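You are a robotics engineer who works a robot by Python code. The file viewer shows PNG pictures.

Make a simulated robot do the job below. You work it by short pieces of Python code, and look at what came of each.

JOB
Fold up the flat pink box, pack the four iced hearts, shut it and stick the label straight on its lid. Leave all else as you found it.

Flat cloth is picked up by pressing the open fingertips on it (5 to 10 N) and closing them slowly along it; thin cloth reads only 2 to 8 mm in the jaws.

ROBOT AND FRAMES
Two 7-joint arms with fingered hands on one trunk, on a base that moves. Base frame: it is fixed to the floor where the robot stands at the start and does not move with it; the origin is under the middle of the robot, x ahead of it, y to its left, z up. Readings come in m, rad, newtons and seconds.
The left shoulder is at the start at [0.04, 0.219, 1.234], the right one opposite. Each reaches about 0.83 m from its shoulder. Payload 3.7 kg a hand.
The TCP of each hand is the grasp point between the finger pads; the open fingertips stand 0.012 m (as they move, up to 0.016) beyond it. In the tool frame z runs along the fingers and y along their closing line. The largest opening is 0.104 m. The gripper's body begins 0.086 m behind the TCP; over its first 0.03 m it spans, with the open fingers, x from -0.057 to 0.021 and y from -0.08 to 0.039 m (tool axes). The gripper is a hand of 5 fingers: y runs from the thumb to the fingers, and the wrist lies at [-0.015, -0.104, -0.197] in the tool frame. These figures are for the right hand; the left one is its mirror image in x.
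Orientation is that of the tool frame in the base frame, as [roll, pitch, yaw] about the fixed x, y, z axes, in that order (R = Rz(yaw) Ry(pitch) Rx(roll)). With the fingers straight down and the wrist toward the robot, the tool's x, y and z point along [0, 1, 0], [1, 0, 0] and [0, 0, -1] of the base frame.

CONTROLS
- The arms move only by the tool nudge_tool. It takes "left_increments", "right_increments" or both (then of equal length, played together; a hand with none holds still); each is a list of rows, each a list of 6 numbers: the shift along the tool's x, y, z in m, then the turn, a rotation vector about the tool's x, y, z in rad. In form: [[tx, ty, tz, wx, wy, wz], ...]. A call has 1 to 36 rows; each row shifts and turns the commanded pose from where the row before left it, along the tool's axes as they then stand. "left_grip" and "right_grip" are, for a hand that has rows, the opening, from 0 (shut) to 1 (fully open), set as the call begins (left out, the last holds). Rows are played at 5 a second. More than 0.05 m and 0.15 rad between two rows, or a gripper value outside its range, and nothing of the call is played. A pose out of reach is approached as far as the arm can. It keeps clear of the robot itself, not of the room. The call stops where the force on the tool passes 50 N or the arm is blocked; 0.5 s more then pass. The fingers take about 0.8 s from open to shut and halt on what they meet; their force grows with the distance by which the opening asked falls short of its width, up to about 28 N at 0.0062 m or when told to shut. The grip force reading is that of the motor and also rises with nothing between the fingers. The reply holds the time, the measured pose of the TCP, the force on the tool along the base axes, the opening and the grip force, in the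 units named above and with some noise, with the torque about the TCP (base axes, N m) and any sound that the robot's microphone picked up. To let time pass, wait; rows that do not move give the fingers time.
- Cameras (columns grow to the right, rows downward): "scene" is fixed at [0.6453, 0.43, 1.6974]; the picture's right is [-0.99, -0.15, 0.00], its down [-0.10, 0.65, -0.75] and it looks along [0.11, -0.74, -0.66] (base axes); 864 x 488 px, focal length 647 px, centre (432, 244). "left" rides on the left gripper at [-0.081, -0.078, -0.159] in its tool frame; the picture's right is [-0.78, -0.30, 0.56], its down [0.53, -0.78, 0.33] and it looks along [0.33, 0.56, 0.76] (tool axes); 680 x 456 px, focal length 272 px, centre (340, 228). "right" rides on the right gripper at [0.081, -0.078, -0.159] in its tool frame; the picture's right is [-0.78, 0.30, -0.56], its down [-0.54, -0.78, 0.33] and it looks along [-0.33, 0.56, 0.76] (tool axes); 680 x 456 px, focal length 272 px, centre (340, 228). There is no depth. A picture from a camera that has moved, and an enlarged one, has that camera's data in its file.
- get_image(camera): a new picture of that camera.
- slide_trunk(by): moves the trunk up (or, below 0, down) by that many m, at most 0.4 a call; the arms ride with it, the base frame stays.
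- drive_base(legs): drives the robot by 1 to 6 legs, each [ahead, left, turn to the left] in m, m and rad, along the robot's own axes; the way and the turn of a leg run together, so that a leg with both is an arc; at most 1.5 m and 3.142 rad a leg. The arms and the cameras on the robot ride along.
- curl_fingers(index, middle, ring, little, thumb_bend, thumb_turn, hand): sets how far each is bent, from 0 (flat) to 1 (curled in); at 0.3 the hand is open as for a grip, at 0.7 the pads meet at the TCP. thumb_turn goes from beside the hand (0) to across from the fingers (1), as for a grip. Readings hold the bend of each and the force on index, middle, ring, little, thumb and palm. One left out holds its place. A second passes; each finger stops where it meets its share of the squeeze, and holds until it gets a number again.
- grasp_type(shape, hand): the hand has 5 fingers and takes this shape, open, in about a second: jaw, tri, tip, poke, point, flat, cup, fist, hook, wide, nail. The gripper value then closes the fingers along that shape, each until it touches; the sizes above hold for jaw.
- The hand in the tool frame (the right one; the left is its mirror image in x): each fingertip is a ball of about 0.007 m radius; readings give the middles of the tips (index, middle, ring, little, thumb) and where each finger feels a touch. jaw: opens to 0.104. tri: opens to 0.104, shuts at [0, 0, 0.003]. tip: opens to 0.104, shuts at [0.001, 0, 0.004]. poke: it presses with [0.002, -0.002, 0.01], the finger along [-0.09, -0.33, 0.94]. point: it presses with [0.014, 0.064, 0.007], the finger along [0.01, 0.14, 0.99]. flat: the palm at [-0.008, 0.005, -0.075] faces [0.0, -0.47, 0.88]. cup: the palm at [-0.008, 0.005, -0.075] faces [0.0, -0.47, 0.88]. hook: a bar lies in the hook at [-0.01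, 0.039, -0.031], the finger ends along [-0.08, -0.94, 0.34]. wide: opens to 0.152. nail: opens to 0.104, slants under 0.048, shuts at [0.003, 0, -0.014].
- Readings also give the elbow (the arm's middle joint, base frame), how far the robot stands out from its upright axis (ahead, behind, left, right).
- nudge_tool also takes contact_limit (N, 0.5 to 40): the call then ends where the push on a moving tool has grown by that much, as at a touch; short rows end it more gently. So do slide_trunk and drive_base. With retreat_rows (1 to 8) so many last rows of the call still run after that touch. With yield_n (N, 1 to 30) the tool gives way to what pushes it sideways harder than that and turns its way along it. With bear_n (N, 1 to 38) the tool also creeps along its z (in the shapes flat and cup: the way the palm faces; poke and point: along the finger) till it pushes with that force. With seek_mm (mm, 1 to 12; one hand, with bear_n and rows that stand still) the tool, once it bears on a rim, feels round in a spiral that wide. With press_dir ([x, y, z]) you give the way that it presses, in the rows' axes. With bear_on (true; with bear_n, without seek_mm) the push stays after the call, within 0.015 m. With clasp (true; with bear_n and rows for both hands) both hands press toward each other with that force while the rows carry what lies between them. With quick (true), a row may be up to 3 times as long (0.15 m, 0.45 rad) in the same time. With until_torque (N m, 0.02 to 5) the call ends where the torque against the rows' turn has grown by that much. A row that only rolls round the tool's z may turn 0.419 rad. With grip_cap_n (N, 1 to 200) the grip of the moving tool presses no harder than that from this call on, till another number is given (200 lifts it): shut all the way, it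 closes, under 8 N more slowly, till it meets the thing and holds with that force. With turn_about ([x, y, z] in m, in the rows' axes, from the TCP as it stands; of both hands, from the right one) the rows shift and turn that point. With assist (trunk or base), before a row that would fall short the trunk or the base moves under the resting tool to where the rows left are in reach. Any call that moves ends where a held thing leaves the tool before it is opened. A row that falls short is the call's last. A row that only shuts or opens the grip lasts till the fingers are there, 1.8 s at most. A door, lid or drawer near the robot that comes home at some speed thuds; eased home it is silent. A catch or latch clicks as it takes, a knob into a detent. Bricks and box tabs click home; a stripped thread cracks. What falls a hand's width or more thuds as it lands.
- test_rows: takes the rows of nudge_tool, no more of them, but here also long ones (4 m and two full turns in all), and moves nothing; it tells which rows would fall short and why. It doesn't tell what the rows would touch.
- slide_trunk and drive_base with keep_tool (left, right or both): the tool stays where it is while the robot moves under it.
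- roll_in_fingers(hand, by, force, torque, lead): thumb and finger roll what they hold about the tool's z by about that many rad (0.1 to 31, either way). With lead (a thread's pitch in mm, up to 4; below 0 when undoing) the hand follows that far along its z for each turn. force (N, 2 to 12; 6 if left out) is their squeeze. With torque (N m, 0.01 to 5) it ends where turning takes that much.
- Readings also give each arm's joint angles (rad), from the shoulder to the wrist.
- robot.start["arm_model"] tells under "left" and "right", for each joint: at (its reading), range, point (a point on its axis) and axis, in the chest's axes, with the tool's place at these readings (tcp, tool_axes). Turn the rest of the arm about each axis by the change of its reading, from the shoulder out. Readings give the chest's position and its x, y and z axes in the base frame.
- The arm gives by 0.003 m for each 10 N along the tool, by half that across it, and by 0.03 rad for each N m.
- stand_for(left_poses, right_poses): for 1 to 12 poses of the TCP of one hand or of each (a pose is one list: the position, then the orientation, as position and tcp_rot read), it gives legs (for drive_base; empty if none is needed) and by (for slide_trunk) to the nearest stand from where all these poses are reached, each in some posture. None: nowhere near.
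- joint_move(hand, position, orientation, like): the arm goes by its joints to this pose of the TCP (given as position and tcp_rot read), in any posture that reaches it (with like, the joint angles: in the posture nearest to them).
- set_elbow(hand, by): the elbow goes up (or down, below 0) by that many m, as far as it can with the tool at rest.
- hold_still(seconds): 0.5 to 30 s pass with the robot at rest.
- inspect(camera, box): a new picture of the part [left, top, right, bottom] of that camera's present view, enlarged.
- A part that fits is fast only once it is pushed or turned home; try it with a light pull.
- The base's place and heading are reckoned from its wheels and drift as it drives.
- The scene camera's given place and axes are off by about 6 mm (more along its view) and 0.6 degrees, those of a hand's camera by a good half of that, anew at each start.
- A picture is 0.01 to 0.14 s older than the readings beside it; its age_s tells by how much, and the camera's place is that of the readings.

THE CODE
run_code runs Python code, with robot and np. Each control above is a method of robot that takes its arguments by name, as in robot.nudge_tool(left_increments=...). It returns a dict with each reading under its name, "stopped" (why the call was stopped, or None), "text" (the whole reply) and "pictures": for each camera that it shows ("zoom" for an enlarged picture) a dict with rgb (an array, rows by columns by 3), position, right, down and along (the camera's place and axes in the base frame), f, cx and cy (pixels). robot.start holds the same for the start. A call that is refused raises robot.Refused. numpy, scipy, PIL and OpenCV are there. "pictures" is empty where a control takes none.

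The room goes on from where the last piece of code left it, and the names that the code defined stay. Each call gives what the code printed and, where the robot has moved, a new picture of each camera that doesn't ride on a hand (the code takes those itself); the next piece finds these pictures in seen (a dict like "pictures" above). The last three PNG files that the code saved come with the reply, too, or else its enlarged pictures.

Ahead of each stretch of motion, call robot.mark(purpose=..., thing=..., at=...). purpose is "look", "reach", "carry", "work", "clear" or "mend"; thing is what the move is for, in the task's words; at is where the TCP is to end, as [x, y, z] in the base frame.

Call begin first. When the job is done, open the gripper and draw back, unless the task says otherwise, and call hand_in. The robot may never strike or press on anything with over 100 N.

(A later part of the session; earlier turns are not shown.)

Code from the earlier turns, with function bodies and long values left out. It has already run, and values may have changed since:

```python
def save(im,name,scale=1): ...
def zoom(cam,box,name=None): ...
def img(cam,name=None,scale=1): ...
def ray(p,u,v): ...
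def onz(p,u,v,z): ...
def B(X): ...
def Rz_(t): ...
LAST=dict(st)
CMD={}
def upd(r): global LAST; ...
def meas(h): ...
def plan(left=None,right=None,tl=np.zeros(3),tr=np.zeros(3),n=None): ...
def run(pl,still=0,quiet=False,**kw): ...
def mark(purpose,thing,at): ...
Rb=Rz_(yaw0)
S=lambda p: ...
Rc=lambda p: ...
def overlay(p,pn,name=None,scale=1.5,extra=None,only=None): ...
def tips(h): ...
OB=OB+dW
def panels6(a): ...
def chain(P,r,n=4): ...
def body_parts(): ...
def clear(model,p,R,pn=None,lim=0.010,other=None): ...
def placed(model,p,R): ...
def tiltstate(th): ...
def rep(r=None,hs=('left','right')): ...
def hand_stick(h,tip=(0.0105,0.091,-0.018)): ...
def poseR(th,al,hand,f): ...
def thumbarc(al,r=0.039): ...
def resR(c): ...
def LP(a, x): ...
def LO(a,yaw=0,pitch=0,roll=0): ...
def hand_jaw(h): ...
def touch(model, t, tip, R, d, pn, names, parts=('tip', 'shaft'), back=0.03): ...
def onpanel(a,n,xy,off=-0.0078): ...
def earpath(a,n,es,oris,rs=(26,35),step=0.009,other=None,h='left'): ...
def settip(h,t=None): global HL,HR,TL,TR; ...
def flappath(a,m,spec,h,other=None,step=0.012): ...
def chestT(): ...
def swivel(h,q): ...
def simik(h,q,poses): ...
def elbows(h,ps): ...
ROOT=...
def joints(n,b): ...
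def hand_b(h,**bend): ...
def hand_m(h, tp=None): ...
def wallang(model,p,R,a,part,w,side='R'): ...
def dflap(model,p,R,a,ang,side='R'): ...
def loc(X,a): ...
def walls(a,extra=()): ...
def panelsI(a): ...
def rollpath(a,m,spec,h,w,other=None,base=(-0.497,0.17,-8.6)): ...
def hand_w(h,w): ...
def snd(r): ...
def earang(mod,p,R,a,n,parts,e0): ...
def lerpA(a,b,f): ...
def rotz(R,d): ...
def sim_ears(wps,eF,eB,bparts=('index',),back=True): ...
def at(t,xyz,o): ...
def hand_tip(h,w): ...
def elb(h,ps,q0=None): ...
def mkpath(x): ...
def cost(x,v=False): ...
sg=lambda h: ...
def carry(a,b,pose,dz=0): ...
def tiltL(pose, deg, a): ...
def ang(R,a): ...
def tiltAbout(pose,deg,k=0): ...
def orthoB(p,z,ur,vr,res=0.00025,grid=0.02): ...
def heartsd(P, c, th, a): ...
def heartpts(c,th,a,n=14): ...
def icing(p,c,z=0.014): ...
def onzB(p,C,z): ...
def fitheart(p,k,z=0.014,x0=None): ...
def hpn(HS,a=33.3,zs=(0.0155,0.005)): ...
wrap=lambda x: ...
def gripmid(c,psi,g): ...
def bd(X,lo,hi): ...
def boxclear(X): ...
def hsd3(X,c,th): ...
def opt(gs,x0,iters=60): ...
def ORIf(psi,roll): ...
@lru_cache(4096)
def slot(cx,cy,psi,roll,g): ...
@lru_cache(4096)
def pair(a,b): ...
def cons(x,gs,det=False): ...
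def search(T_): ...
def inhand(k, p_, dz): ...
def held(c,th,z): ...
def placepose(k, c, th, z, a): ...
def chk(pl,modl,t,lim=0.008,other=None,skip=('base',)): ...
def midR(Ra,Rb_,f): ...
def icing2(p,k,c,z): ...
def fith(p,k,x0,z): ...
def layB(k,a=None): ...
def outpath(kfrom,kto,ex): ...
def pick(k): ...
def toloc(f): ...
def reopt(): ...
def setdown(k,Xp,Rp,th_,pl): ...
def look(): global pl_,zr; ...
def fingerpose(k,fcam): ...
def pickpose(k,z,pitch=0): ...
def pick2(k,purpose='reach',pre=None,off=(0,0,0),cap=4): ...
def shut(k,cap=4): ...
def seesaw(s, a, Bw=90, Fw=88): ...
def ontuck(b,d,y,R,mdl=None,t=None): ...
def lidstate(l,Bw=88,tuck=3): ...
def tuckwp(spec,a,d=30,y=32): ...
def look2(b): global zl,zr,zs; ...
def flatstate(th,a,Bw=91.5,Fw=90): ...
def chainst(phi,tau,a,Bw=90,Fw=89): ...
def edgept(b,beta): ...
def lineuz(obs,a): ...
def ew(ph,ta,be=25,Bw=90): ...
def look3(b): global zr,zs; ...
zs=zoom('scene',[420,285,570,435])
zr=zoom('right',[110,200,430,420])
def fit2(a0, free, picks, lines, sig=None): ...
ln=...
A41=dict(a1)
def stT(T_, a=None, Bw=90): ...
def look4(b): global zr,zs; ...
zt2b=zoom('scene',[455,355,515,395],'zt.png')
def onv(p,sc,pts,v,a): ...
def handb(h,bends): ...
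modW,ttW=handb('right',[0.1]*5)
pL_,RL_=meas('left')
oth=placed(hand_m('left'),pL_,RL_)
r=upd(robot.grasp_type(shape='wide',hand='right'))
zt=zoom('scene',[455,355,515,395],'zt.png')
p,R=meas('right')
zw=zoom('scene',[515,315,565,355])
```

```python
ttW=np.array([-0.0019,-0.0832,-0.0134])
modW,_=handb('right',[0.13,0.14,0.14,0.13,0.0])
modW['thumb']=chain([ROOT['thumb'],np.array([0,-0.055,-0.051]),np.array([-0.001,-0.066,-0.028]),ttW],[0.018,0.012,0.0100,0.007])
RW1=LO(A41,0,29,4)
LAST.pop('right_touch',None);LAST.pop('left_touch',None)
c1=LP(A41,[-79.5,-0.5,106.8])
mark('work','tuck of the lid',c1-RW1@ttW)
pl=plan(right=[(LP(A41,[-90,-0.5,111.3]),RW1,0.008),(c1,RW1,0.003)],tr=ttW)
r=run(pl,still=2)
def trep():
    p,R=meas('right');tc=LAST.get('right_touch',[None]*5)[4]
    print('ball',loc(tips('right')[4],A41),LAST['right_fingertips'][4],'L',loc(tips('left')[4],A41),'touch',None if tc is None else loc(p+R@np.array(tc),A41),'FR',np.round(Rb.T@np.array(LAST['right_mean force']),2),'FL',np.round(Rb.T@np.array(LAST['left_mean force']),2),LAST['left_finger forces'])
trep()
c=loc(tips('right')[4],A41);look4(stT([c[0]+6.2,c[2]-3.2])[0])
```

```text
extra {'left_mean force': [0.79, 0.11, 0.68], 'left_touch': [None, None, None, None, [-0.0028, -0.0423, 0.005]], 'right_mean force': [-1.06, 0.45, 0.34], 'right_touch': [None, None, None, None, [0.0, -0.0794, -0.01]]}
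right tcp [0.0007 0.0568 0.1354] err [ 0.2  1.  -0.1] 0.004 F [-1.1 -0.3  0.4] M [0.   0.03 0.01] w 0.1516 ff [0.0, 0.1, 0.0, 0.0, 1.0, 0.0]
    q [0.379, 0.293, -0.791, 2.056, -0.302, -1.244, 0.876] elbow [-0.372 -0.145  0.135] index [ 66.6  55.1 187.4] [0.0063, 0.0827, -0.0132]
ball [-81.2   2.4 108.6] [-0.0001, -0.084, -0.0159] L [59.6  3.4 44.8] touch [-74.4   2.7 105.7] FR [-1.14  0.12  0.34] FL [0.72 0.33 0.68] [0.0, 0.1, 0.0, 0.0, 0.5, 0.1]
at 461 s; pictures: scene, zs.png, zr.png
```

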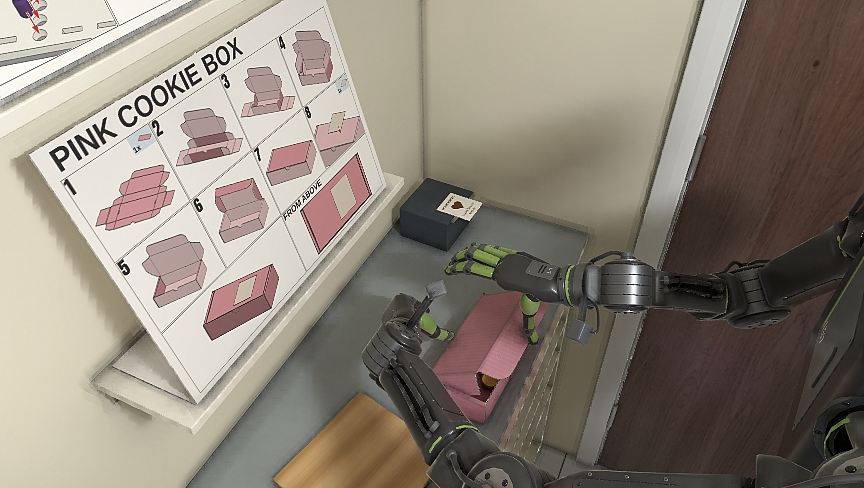

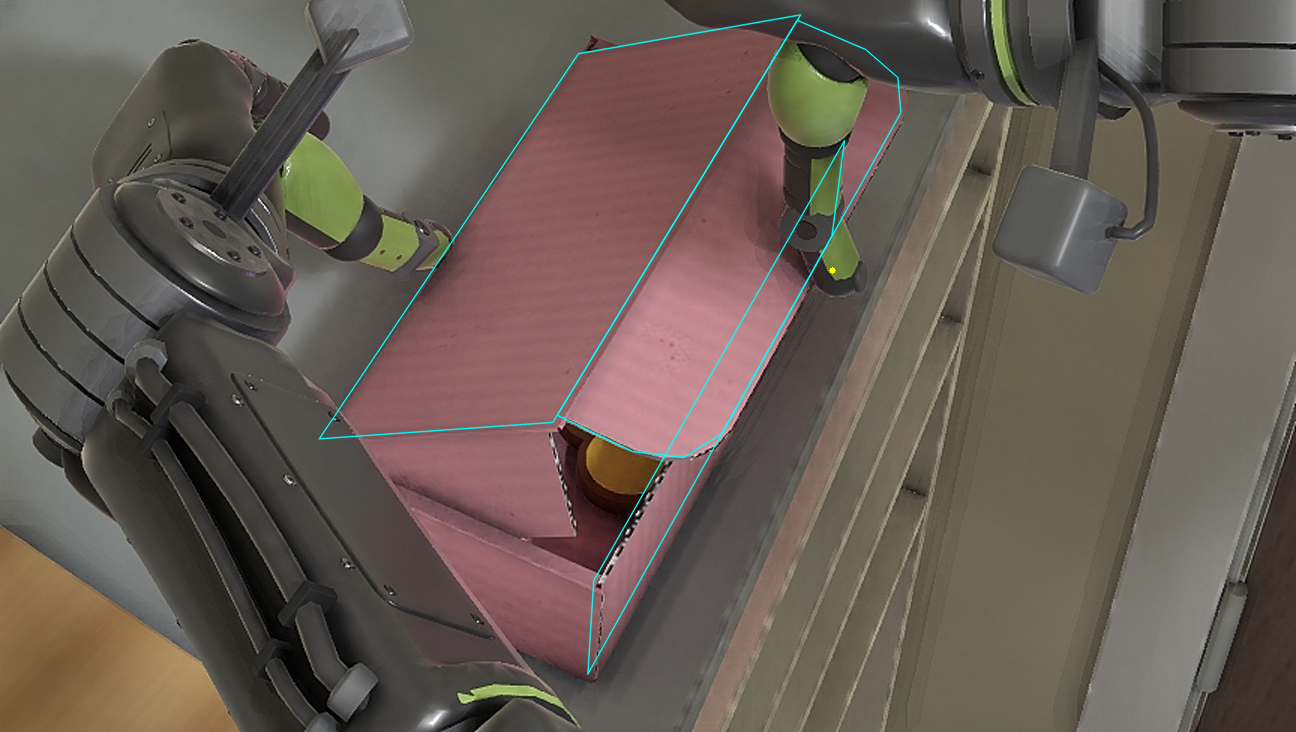

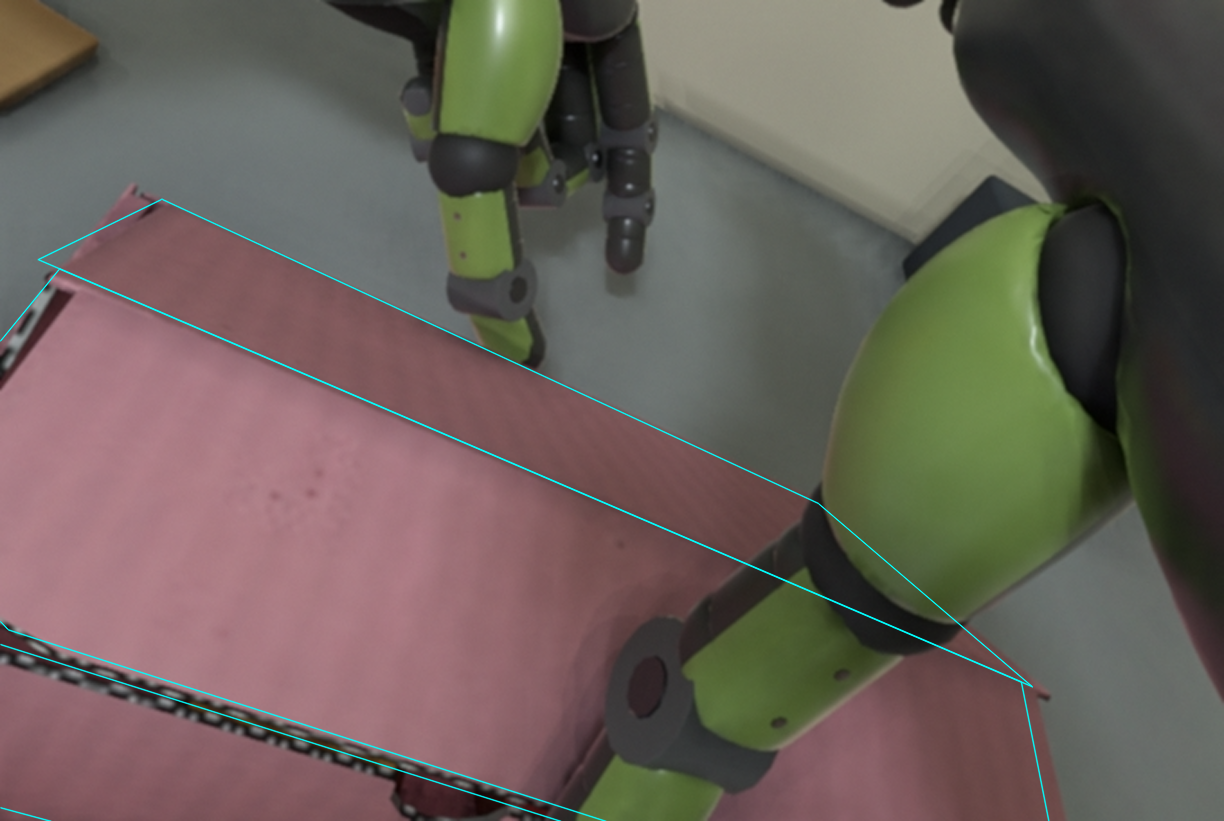

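```python
LAST.pop('right_touch',None);LAST.pop('left_touch',None)
wp=[([-75.5,-1,91],31),([-68.5,-1.5,79],33),([-59.5,-2,70],35),([-50,-2,62.5],36)]
RW2=LO(A41,0,36,4)
mark('work','tuck of the lid',LP(A41,wp[-1][0])-RW2@ttW)
pl=plan(right=[(LP(A41,x),LO(A41,0,pt,4),0.005) for x,pt in wp],tr=ttW)
r=run(pl,still=2)
trep()
def look5(b):
    global zs,zr
    zs=zoom('scene',[420,295,570,435]);zr=zoom('right',[150,236,470,456]);pn=panels6(b)
    overlay(S(zs),pn,'zs.png',1.5,only=('lid','tuck','F'),extra=tips('right')[[4]]);overlay(Rc(zr),pn,'zr.png',1.8,only=('lid','tuck','F'),extra=tips('right')[[4]])
c=loc(tips('right')[4],A41);bb=stT([c[0]+6.6,c[2]-2.5]);print(bb[1:]);look5(bb[0])
```

```text
extra {'left_mean force': [3.18, -1.26, -1.08], 'left_touch': [None, None, None, None, [-0.0031, -0.0432, 0.0038]], 'right_mean force': [-3.49, 1.08, 2.05], 'right_touch': [None, None, None, None, [-0.001, -0.0598, -0.0225]]}
right tcp [0.025  0.052  0.1021] err [-0.8 -0.2  1.5] 0.003 F [-4.   0.2  1.8] M [ 0.01  0.19 -0.02] w 0.1516 ff [0.0, 0.1, 0.0, 0.0, 4.1, 0.1]
    q [0.314, 0.288, -0.798, 1.897, -0.504, -0.991, 1.011] elbow [-0.394 -0.146  0.127] index [ 84.3  50.6 161.5] [0.0063, 0.0827, -0.0132]
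ball [-52.2  -0.9  64.9] [-0.0004, -0.0839, -0.0148] L [61.   4.6 45.3] touch [-37.2  -2.8  85.2] FR [-3.65  0.02  2.05] FL [ 3.41 -0.28 -1.08] [0.1, 0.1, 0.0, 0.1, 3.9, 0.0]
(np.float64(34.27308744112464), np.float64(106.51572802119762))
at 465 s; pictures: scene, zs.png, zr.png
```

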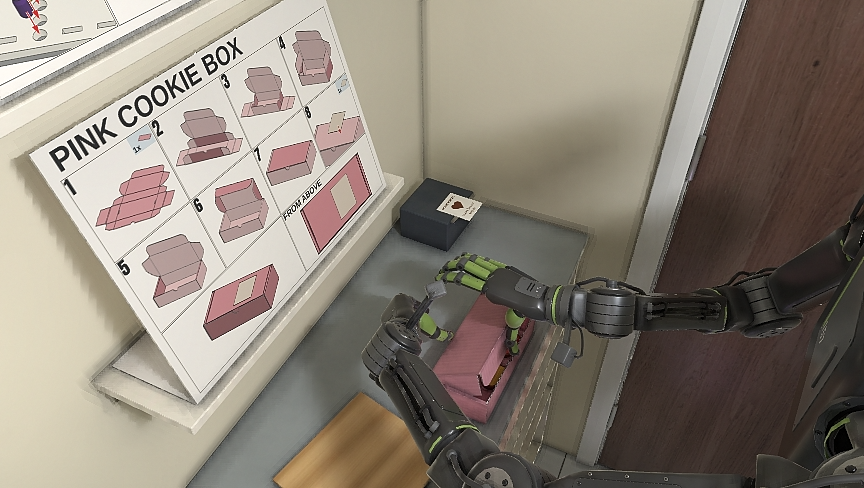

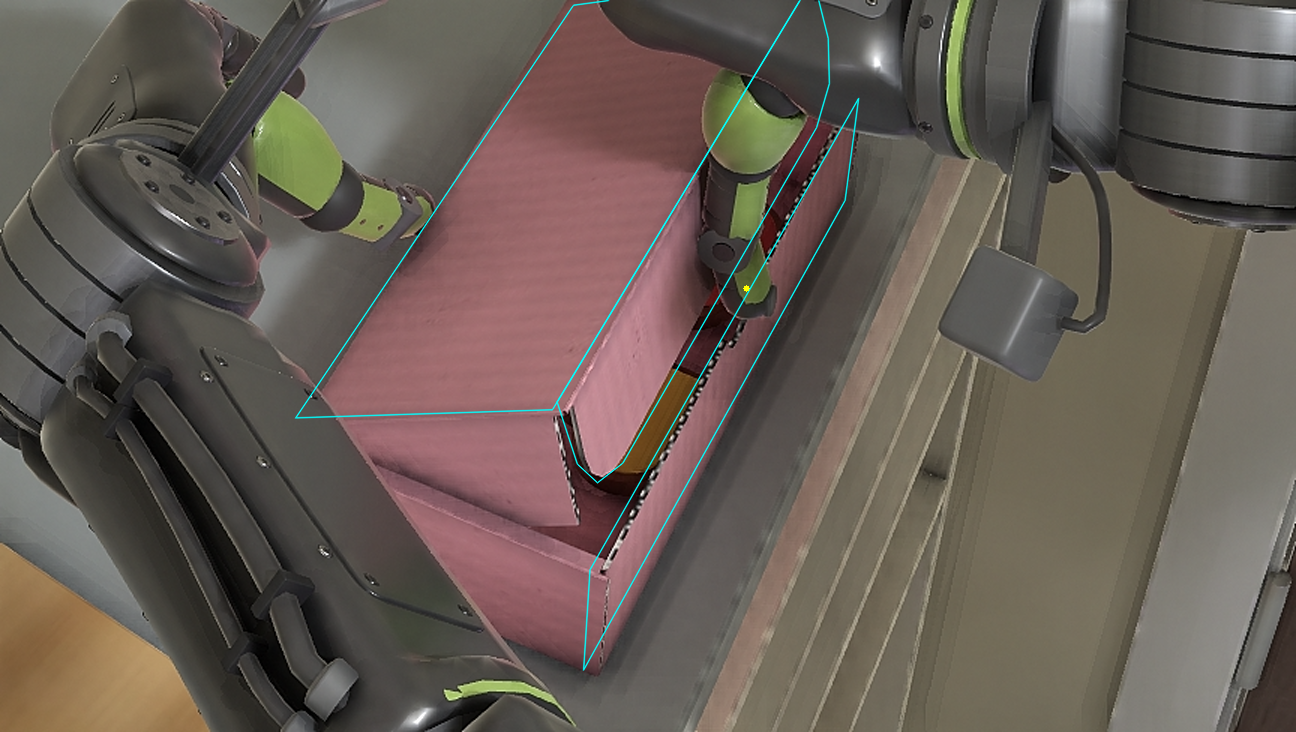

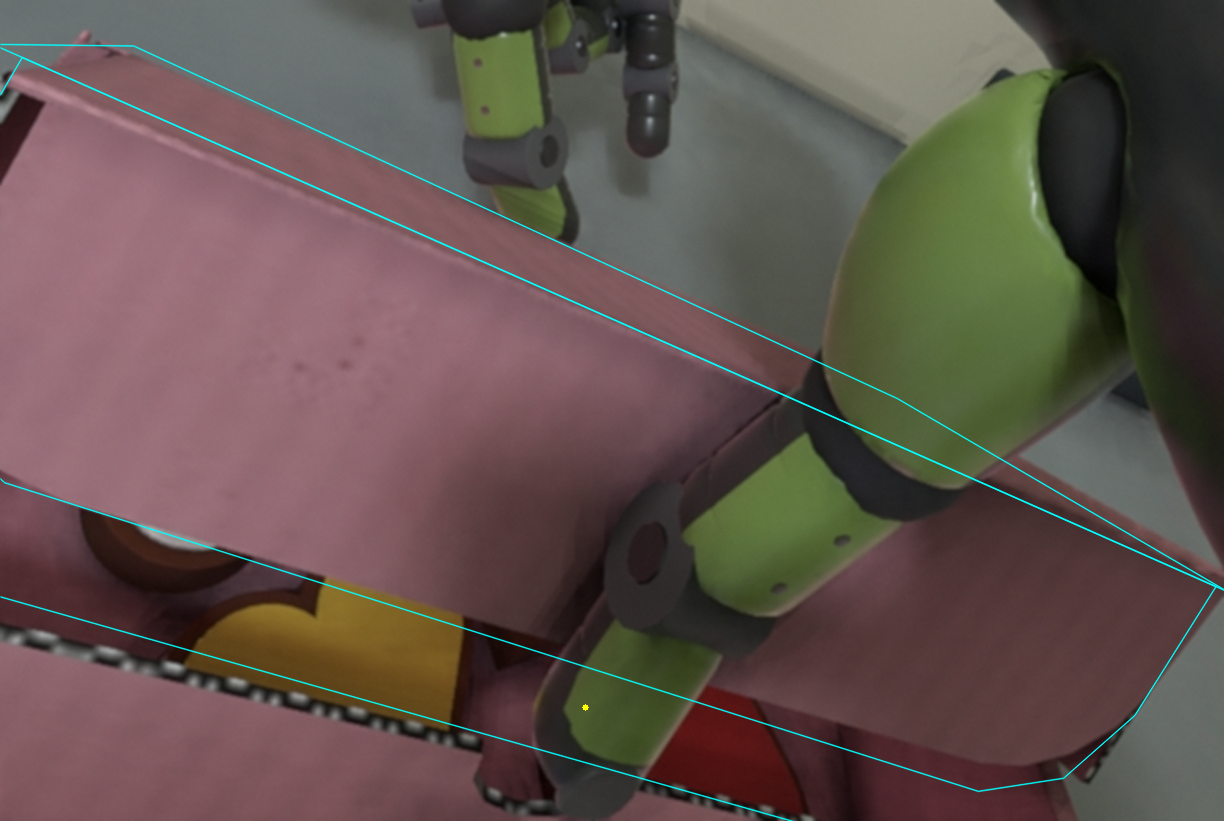

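```python
pk=[(S(zs),1.5,[('F',(103.5,50.5),607,573),('F',(103.5,0),601,676),('lid',(97,99.5),565,414)]),
    (Rc(zr),1.8,[('B',(103.5,50.5),84,36),('F',(10.5,50.5),480,746)])]
ln=[(S(zs),1.5,[('tuck',(-74,45.5),(74,45.5),[(640,440),(672,372)]),('F',(-100,50.5),(100,50.5),[(655,480),(700,392),(790,203),(830,140)]),('lid',(-97,0),(97,0),[(380,303),(470,150),(550,25)])]),
    (Rc(zr),1.8,[('tuck',(-74,45.5),(74,45.5),[(100,513),(320,577),(540,636),(800,712),(950,757)]),('F',(-100,50.5),(100,50.5),[(100,655),(300,703),(450,738),(700,797)])])]
a2=fit2(bb[0],['u','v','yaw','lid','tuck','B','F'],pk,ln,{'B':3,'F':2})
pn=panels6(a2);Tp=(pn['_']['tuck']@np.array([0,0.0455,0,1]))[:3];Cp=(pn['_']['tuck']@np.array([0,0,0,1]))[:3]
p,R=meas('right')
print('T',loc(Tp,a2),'C',loc(Cp,a2),'ball',loc(tips('right')[4],a2),'touch',loc(p+R@np.array(LAST['right_touch'][4]),a2),'Lthumb',loc(tips('left')[4],a2),'Ftop',loc((pn['_']['F']@np.array([0,0.0505,0,1]))[:3],a2))
overlay(S(zs),pn,'zs.png',1.5,only=('lid','tuck','F'),extra=tips('right')[[4]]);overlay(Rc(zr),pn,'zr.png',1.8,only=('lid','tuck','F'),extra=tips('right')[[4]]);
```

```text
pt F (103.5, 50.5) [ 0.3 -0.3]
  pt F (103.5, 0) [ 0.1 -1.2]
  pt lid (97, 99.5) [ 0.1 -0.5]
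  pt B (103.5, 50.5) [-0.4 -0.1]
  pt F (10.5, 50.5) [-2.3 -0.7]
  ln tuck (-74, 45.5) (74, 45.5) [ 0.8 -0.1]
  ln F (-100, 50.5) (100, 50.5) [ 0.   0.  -1.8  0.3]
  ln lid (-97, 0) (97, 0) [ 0.4 -0.7  0.2]
  ln tuck (-74, 45.5) (74, 45.5) [-0.4 -0.2 -0.5 -0.1  0.3]
  ln F (-100, 50.5) (100, 50.5) [-0.1  0.   0.   0.1]
fit {'u': '-0.5±1.0', 'v': '56.5±0.6', 'yaw': '-1.5±0.2', 'lid': '57.5±1.5', 'tuck': '109.5±1.3', 'B': '88.4±1.2', 'F': '91.1±1.1'}
T [-41.9   0.   61.4] C [-30.5  -0.  105.5] ball [-51.    1.   64.9] touch [-36.   -1.5  85.2] Lthumb [62.4  2.4 45.3] Ftop [-49.5  -0.   49.7]
at 465 s; pictures: zs.png, zr.png
```

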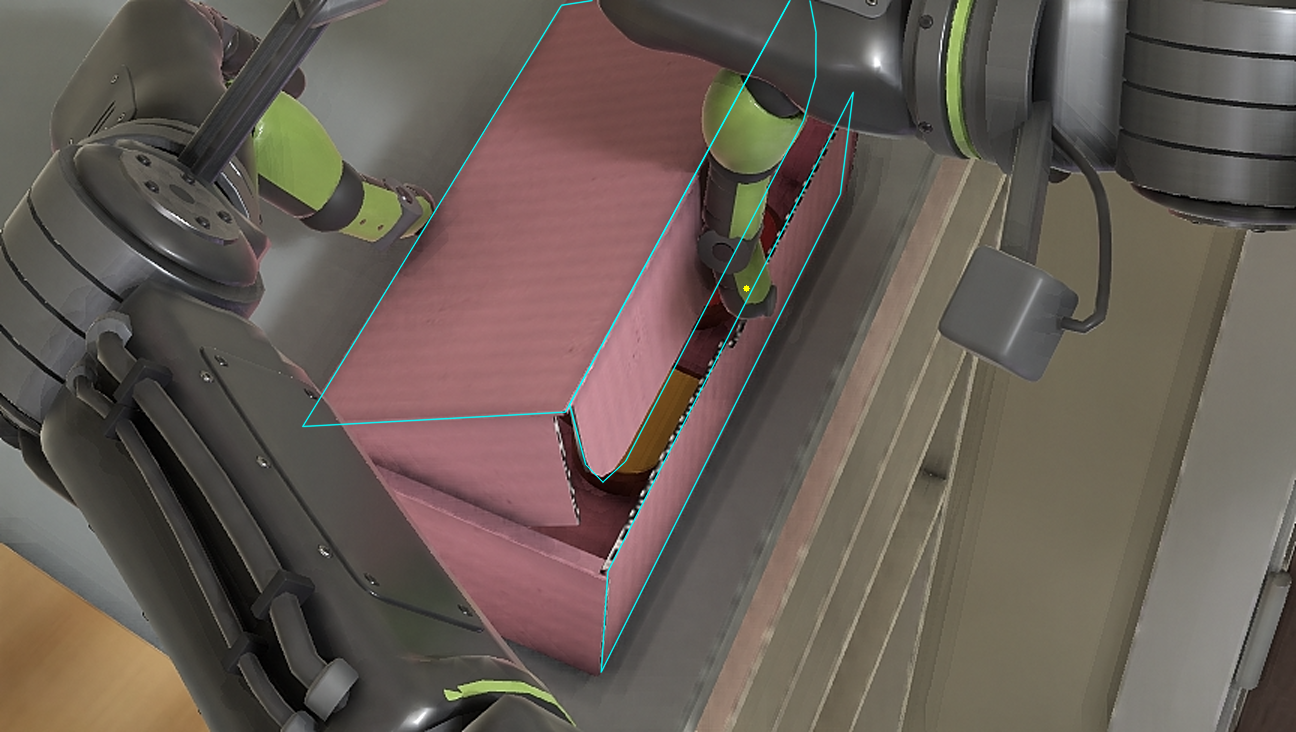

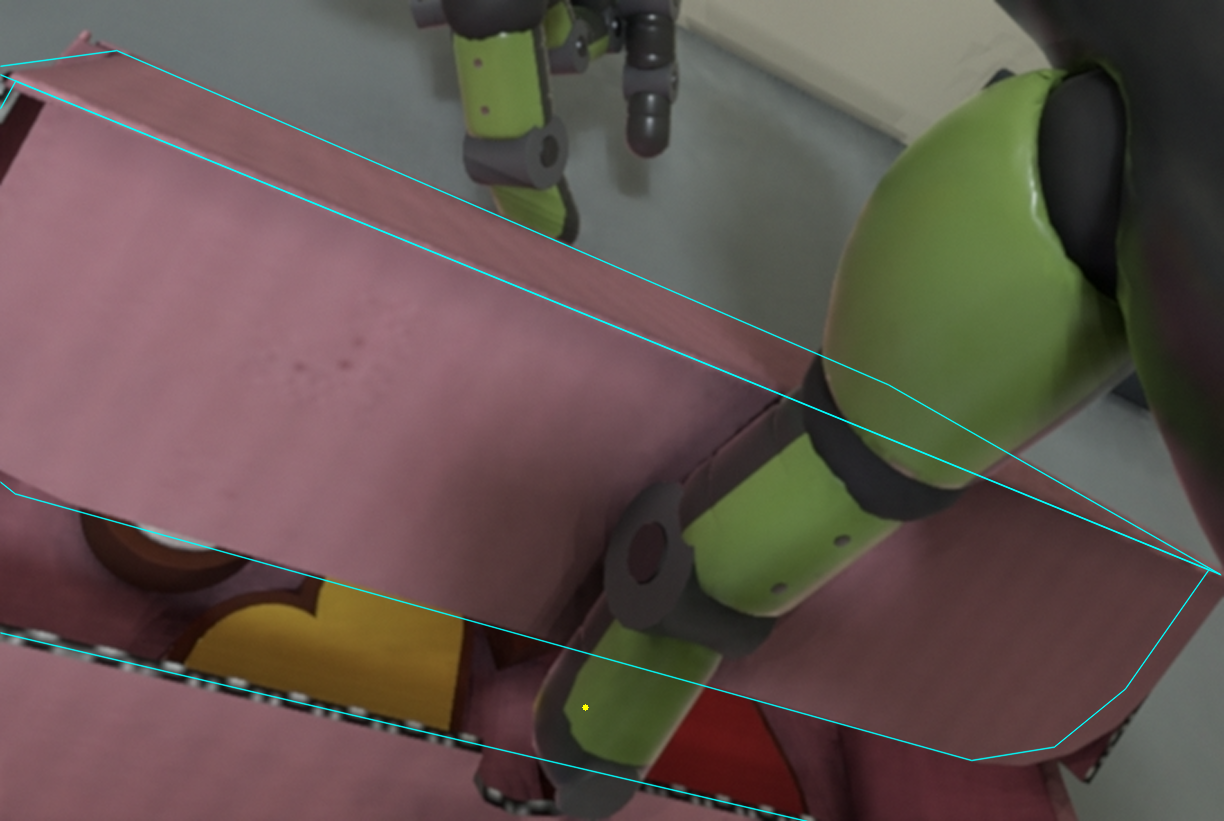

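```python
A42=dict(a2);A41_old=A41
c0=CMD['right'][0]+CMD['right'][1]@ttW;c0l=loc(c0,A42);print(c0l)
LAST.pop('right_touch',None);LAST.pop('left_touch',None)
e1=LP(A42,c0l+[-3.6,-0.3,-10.5]);e2=LP(A42,c0l+[-6.8,-0.6,-21])
mark('work','tuck of the lid',e2-RW2@ttW)
r=run(plan(right=[(e1,RW2,0.0045),(e2,RW2,0.0045)],tr=ttW),still=2,contact_limit=6)
A41=dict(A42);A41.update(B=90,F=91)
trep()
look5(stT([-44.5,41],Bw=88.4)[0])
```

```text
[-48.8  -0.2  62.5]
extra {'left_mean force': [4.44, -1.66, -0.8], 'left_touch': [None, None, None, None, [-0.0023, -0.0441, 0.0049]], 'right_mean force': [-4.74, 1.73, 1.74], 'right_touch': [None, None, None, None, [-0.0009, -0.0548, -0.0279]]}
right tcp [0.0176 0.0507 0.081 ] err [-1.3 -1.1  1.4] 0.003 F [-4.4 -0.1  0.7] M [-0.01  0.13 -0.02] w 0.1516 ff [0.0, 0.0, 0.0, 0.0, 4.6, 0.0]
    q [0.279, 0.3, -0.813, 1.869, -0.56, -0.949, 1.068] elbow [-0.404 -0.142  0.123] index [ 76.9  49.4 140.5] [0.0063, 0.0827, -0.0132]
ball [-58.2  -0.6  43.7] [-0.0004, -0.0839, -0.0148] L [62.5  2.5 44.9] touch [-42.5  -3.5  71.3] FR [-5.04  0.28  1.74] FL [ 4.73 -0.3  -0.8 ] [0.1, 0.0, 0.0, 0.0, 4.5, 0.0]
at 467 s; pictures: scene, zs.png, zr.png
```

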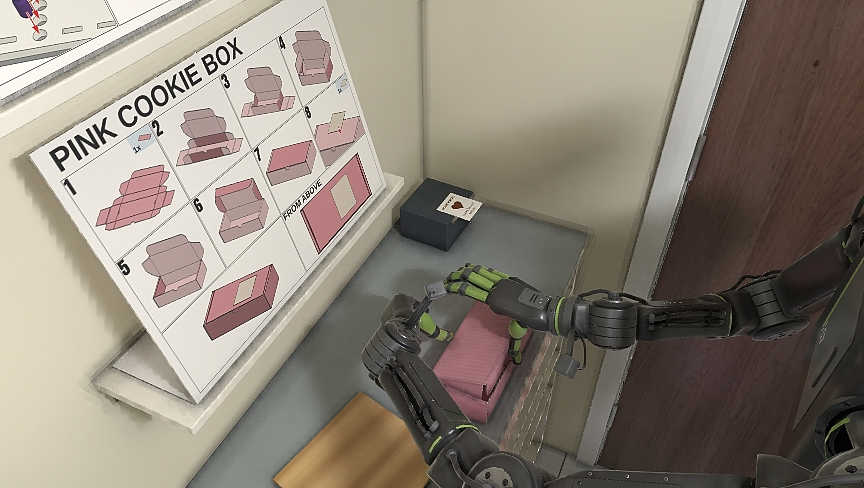

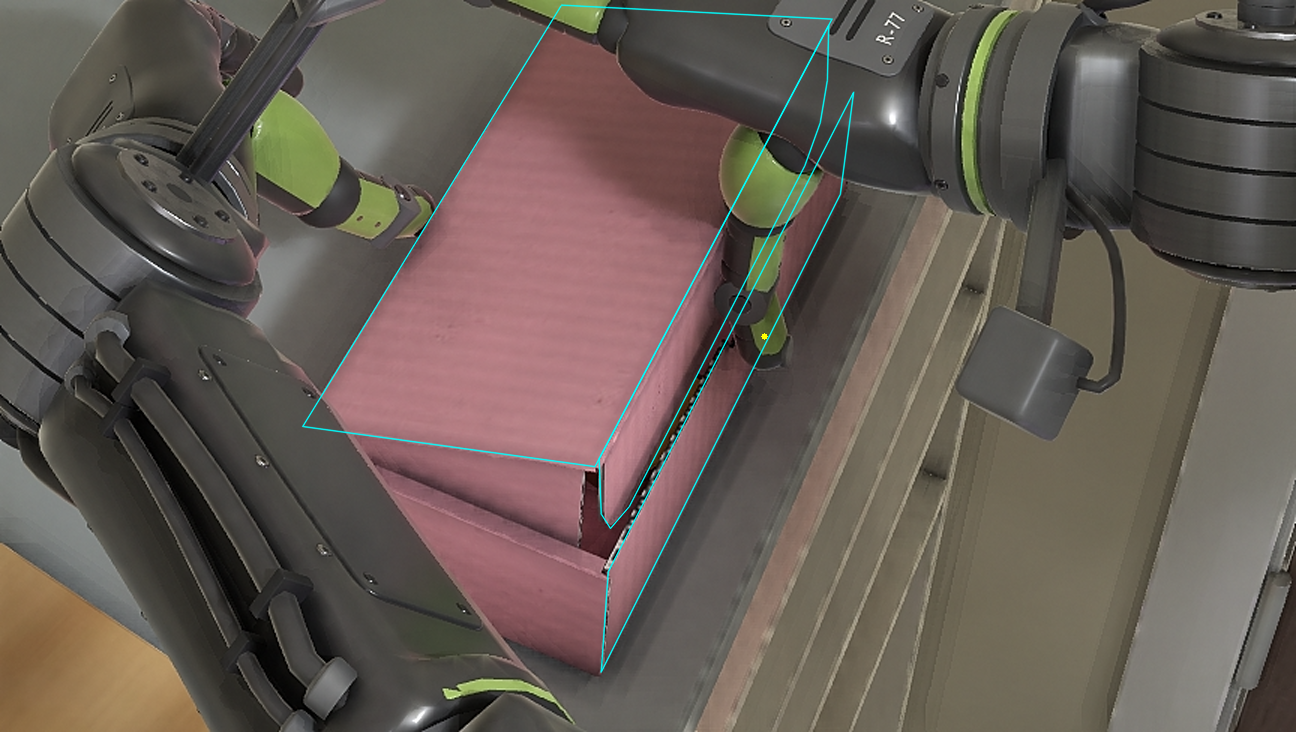

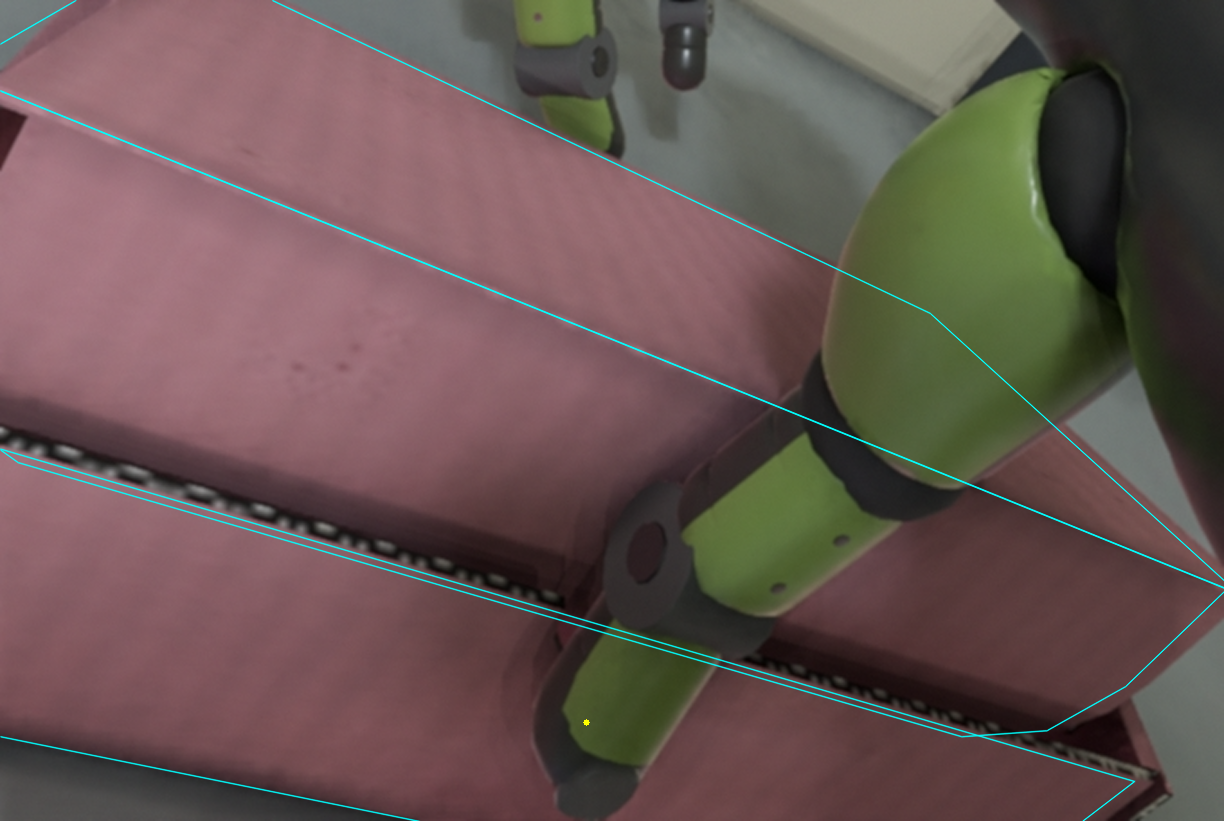

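```python
LAST.pop('right_touch',None);LAST.pop('left_touch',None)
e=LP(A41,[-42,0,102])
mark('reach','lid',e-RW2@ttW)
pl=plan(right=[(LP(A41,[-69,-0.5,43.5]),RW2,0.005),(LP(A41,[-70,0,56]),RW2,0.012),(LP(A41,[-67,0,78]),RW2,0.018),(LP(A41,[-57,0,97]),RW2,0.018),(e,RW2,0.015)],tr=ttW)
r=run(pl,still=1)
print(loc(tips('right')[4],A41),loc(tips('left')[4],A41))
look5(stT([-51,42],Bw=89)[0])
```

```text
right tcp [0.0333 0.0503 0.1402] err [ 0.8 -1.9  0.1] 0.004 F [ 0.  -0.4  0.5] M [ 0.01  0.01 -0.03] w 0.1516 ff [0.0, 0.0, 0.1, 0.0, 0.0, 0.0]
    q [0.389, 0.283, -0.789, 1.957, -0.417, -1.087, 0.939] elbow [-0.369 -0.143  0.133] index [ 92.4  49.1 199.8] [0.0063, 0.0827, -0.0132]
[-42.5  -0.6 102.8] [59.6  1.4 45.5]
at 469 s; pictures: scene, zs.png, zr.png
```

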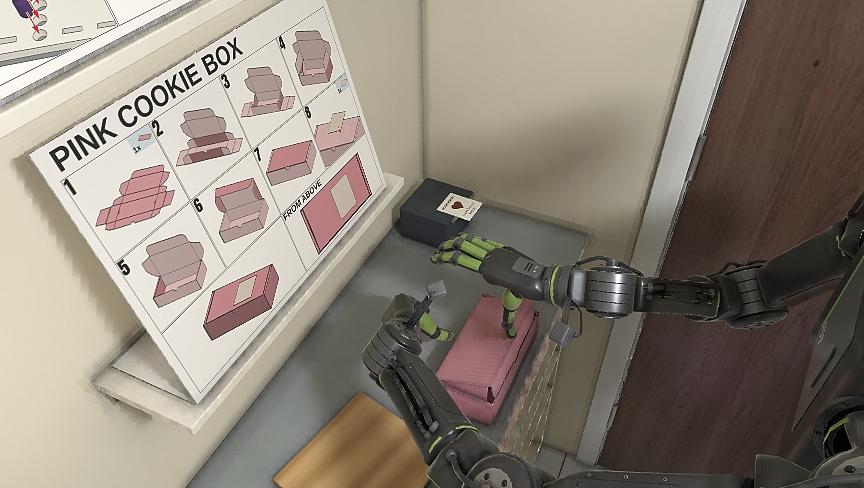

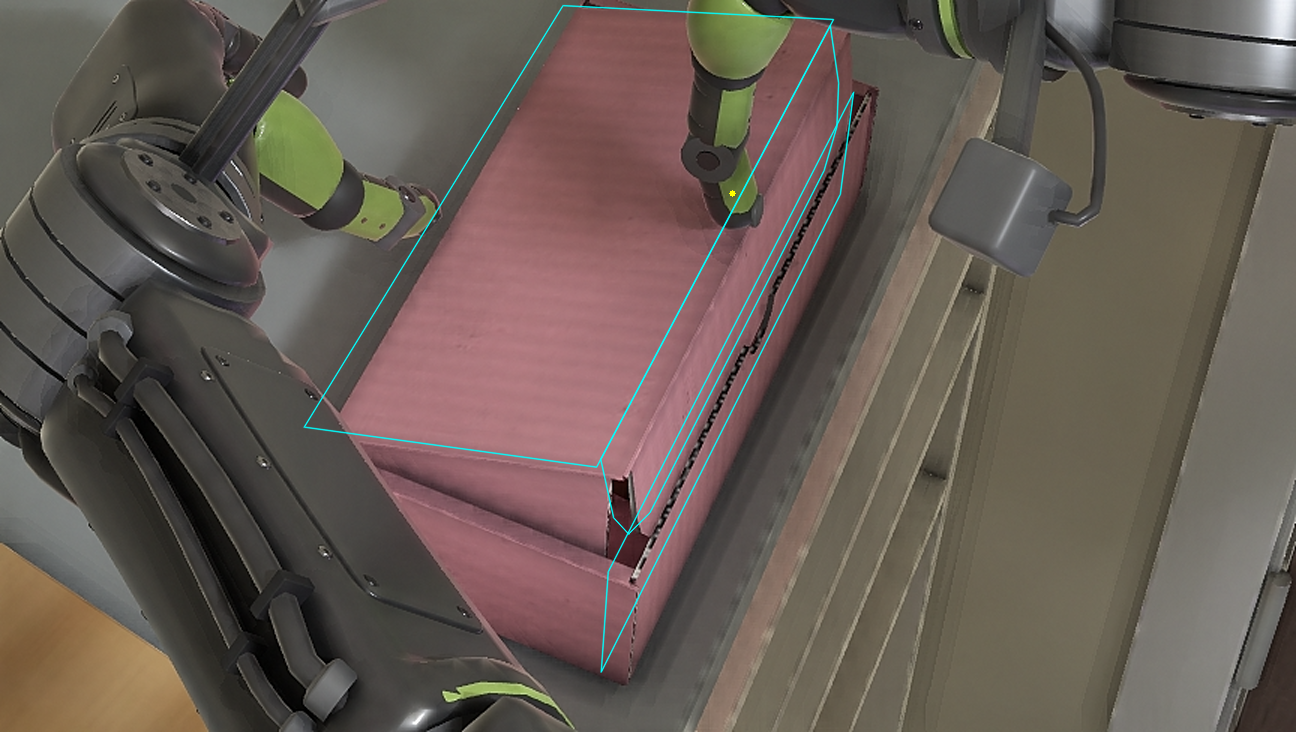

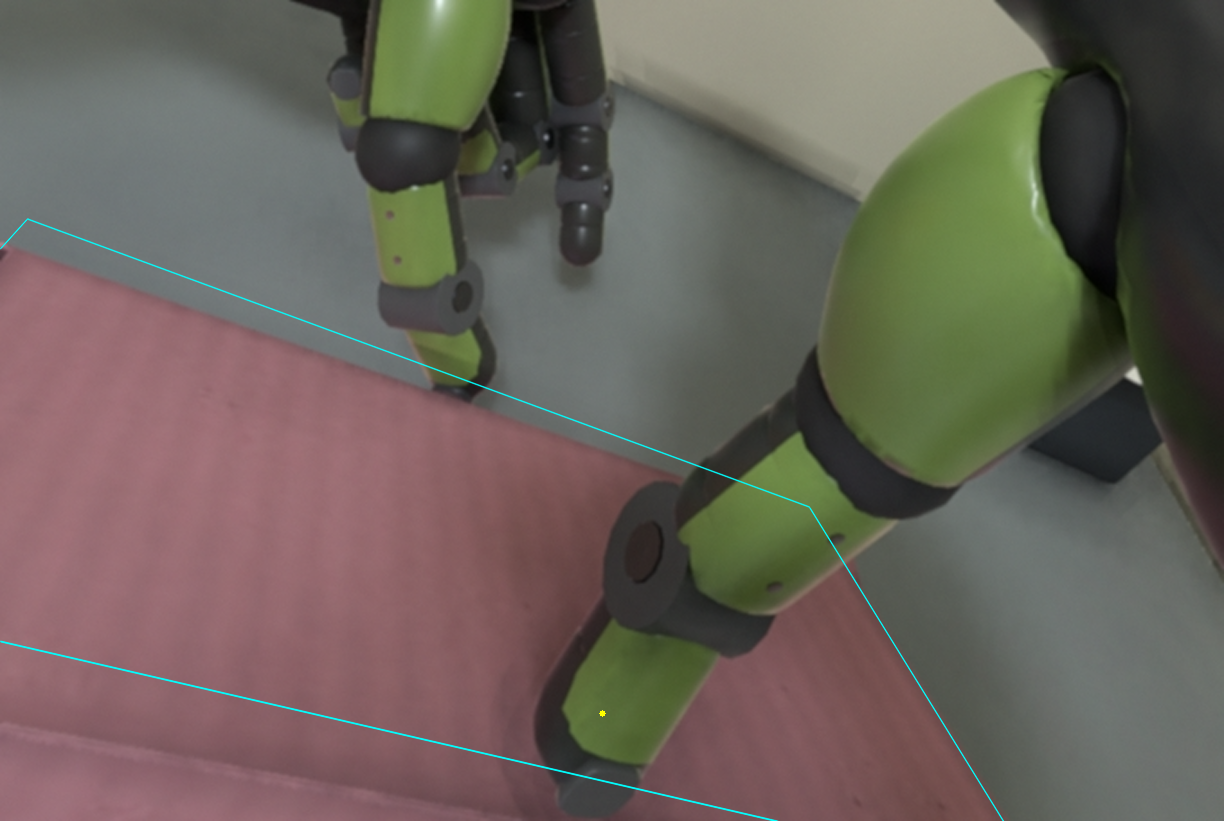

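```python
pk=[(S(zs),1.5,[('F',(103.5,50.5),634,582),('F',(103.5,0),628,684),('lid',(97,99.5),627,476),('F',(-103.5,50.5),871,92)])]
ln=[(S(zs),1.5,[('lid',(-97,0),(97,0),[(380,343),(480,168),(560,24)])]),(Rc(zr),1.8,[('lid',(-97,0),(97,0),[(100,282),(300,348),(600,452)])])]
a3=fit2(stT([-51,42],Bw=89)[0],['u','v','yaw','lid','B','F'],pk,ln,{'B':3,'F':3})
pn=panels6(a3);print('C',loc((pn['_']['tuck']@np.array([0,0,0,1]))[:3],a3),'H',loc((pn['_']['lid']@np.array([0,0,0,1]))[:3],a3),'ball',loc(tips('right')[4],a3),'L',loc(tips('left')[4],a3))
overlay(S(zs),pn,'zs.png',1.5,only=('lid','F','oL','oR'),extra=tips('right')[[4]]);
```

```text
pt F (103.5, 50.5) [ 1.  -0.3]
  pt F (103.5, 0) [ 0.3 -1. ]
  pt lid (97, 99.5) [-0.8  0.3]
  pt F (-103.5, 50.5) [-1.5  0.9]
  ln lid (-97, 0) (97, 0) [-0.4 -0.5 -1.2]
  ln lid (-97, 0) (97, 0) [0.6 0.3 0.8]
fit {'u': '-6.6±1.2', 'v': '56.9±1.0', 'yaw': '-0.2±0.5', 'lid': '70.1±1.9', 'B': '88.5±1.4', 'F': '90.7±1.7'}
C [-40.9   0.   85.9] H [51.8  0.  49.7] ball [-36.3  -0.  102.8] L [65.8 -0.3 45.5]
at 469 s; pictures: zs.png
```

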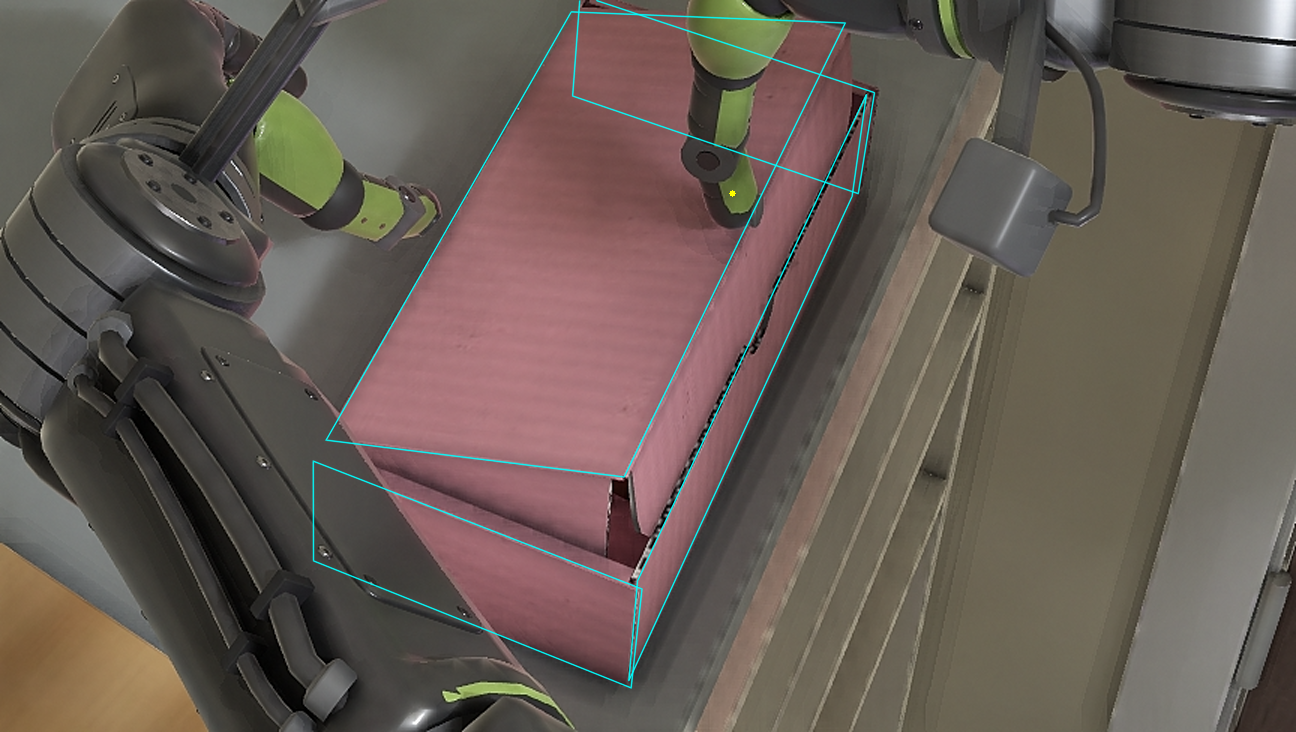

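```python
A43=dict(a3);A41=dict(A43);A41.update(u=-7,yaw=-0.5,B=89,F=90.5)
LAST.pop('right_touch',None);LAST.pop('left_touch',None)
e=LP(A41,[-36,0,56.5])
mark('work','lid',e-RW2@ttW)
pl=plan(right=[(LP(A41,[-33,0,90]),RW2,0.005),(LP(A41,[-35.8,0,73]),RW2,0.005),(e,RW2,0.004)],tr=ttW)
r=run(pl,still=2,contact_limit=7)
trep()
zs=zoom('scene',[420,295,570,435],'zs.png');pL=img('left');save(pL['rgb'],'l.png');zr=zoom('right',[100,200,500,456],'zr.png')
```

```text
extra {'left_mean force': [0.04, 0.47, -0.19], 'right_mean force': [0.06, 0.21, 1.52], 'right_touch': [None, None, None, None, [-0.0003, -0.0877, -0.0102]]}
right tcp [0.0315 0.0511 0.0944] err [-0.5 -0.6 -0.2] 0.003 F [-0.4  0.3  1.5] M [0.   0.06 0.01] w 0.1516 ff [0.1, 0.0, 0.0, 0.0, 1.2, 0.0]
    q [0.316, 0.279, -0.792, 1.864, -0.513, -0.965, 1.018] elbow [-0.392 -0.141  0.126] index [ 90.6  49.7 154. ] [0.0063, 0.0827, -0.0132]
ball [-37.8   0.9  57. ] [-0.0004, -0.0839, -0.0148] L [65.9  0.1 45.5] touch [-38.1   1.4  51.1] FR [-0.    0.22  1.52] FL [-0.1   0.46 -0.19] [0.0, 0.0, 0.1, 0.0, 0.1, 0.1]
at 472 s; pictures: scene, zs.png, l.png, zr.png
```

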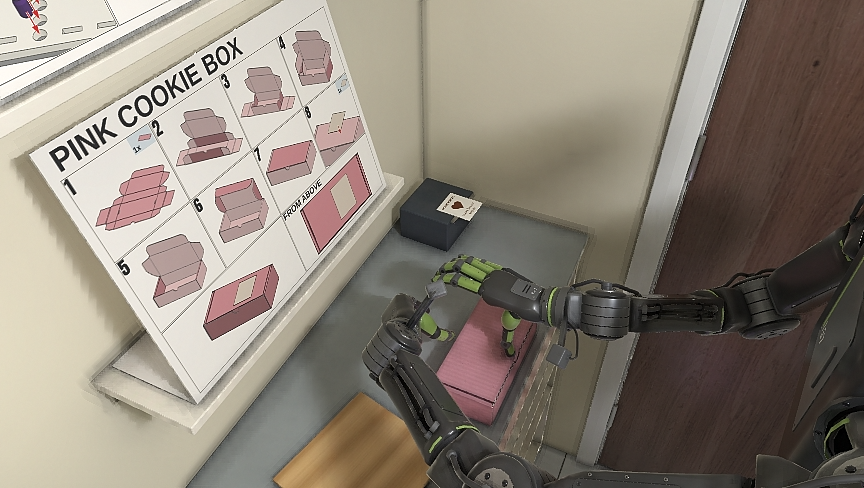

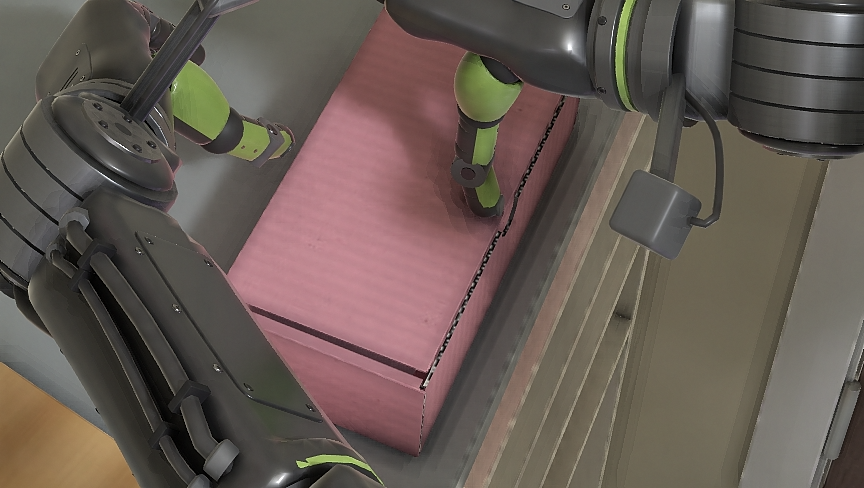

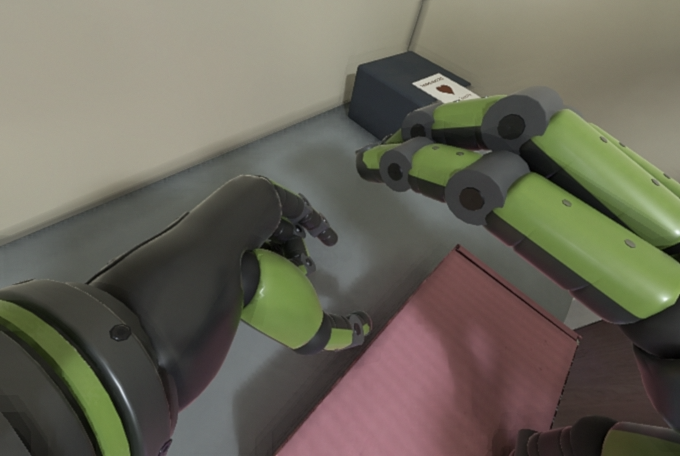

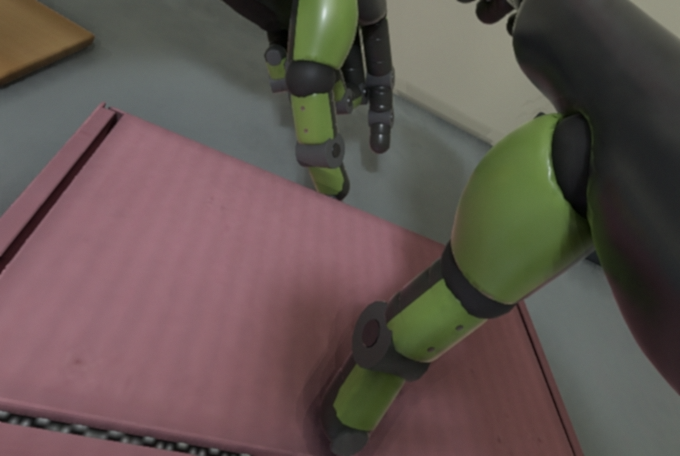

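```python
LAST.pop('right_touch',None)
e=LP(A41,[-36,0,53.5])
mark('work','lid',e-RW2@ttW)
r=run(plan(right=[(e,RW2,0.0015)],tr=ttW),still=2,contact_limit=3)
trep()
zc=zoom('scene',[270,70,400,260],'card.png');zl=zoom('scene',[425,180,495,235],'lab.png');zl2=zoom('left',[400,55,500,125],'lab2.png')
```

```text
extra {'left_mean force': [0.41, -0.2, -0.03], 'right_mean force': [0.13, 0.05, 1.2], 'right_touch': [None, None, None, None, [-0.0009, -0.0876, -0.0096]]}
right tcp [0.031  0.0499 0.0931] err [-1.  -1.8  1.5] 0.004 F [-0.4  0.2  1.5] M [ 0.02  0.06 -0.03] w 0.1516 ff [0.0, 0.0, 0.0, 0.0, 1.1, 0.0]
    q [0.312, 0.278, -0.792, 1.854, -0.522, -0.955, 1.025] elbow [-0.391 -0.142  0.126] index [ 90.1  48.8 152.7] [0.0063, 0.0827, -0.0132]
ball [-38.2  -0.6  55.7] [-0.0004, -0.0839, -0.0148] L [65.9  0.1 45.5] touch [-38.2  -0.7  49.3] FR [0.11 0.09 1.2 ] FL [ 0.45 -0.07 -0.03] [0.1, 0.0, 0.0, 0.1, 0.0, 0.0]
at 473 s; pictures: scene, card.png, lab.png, lab2.png
```

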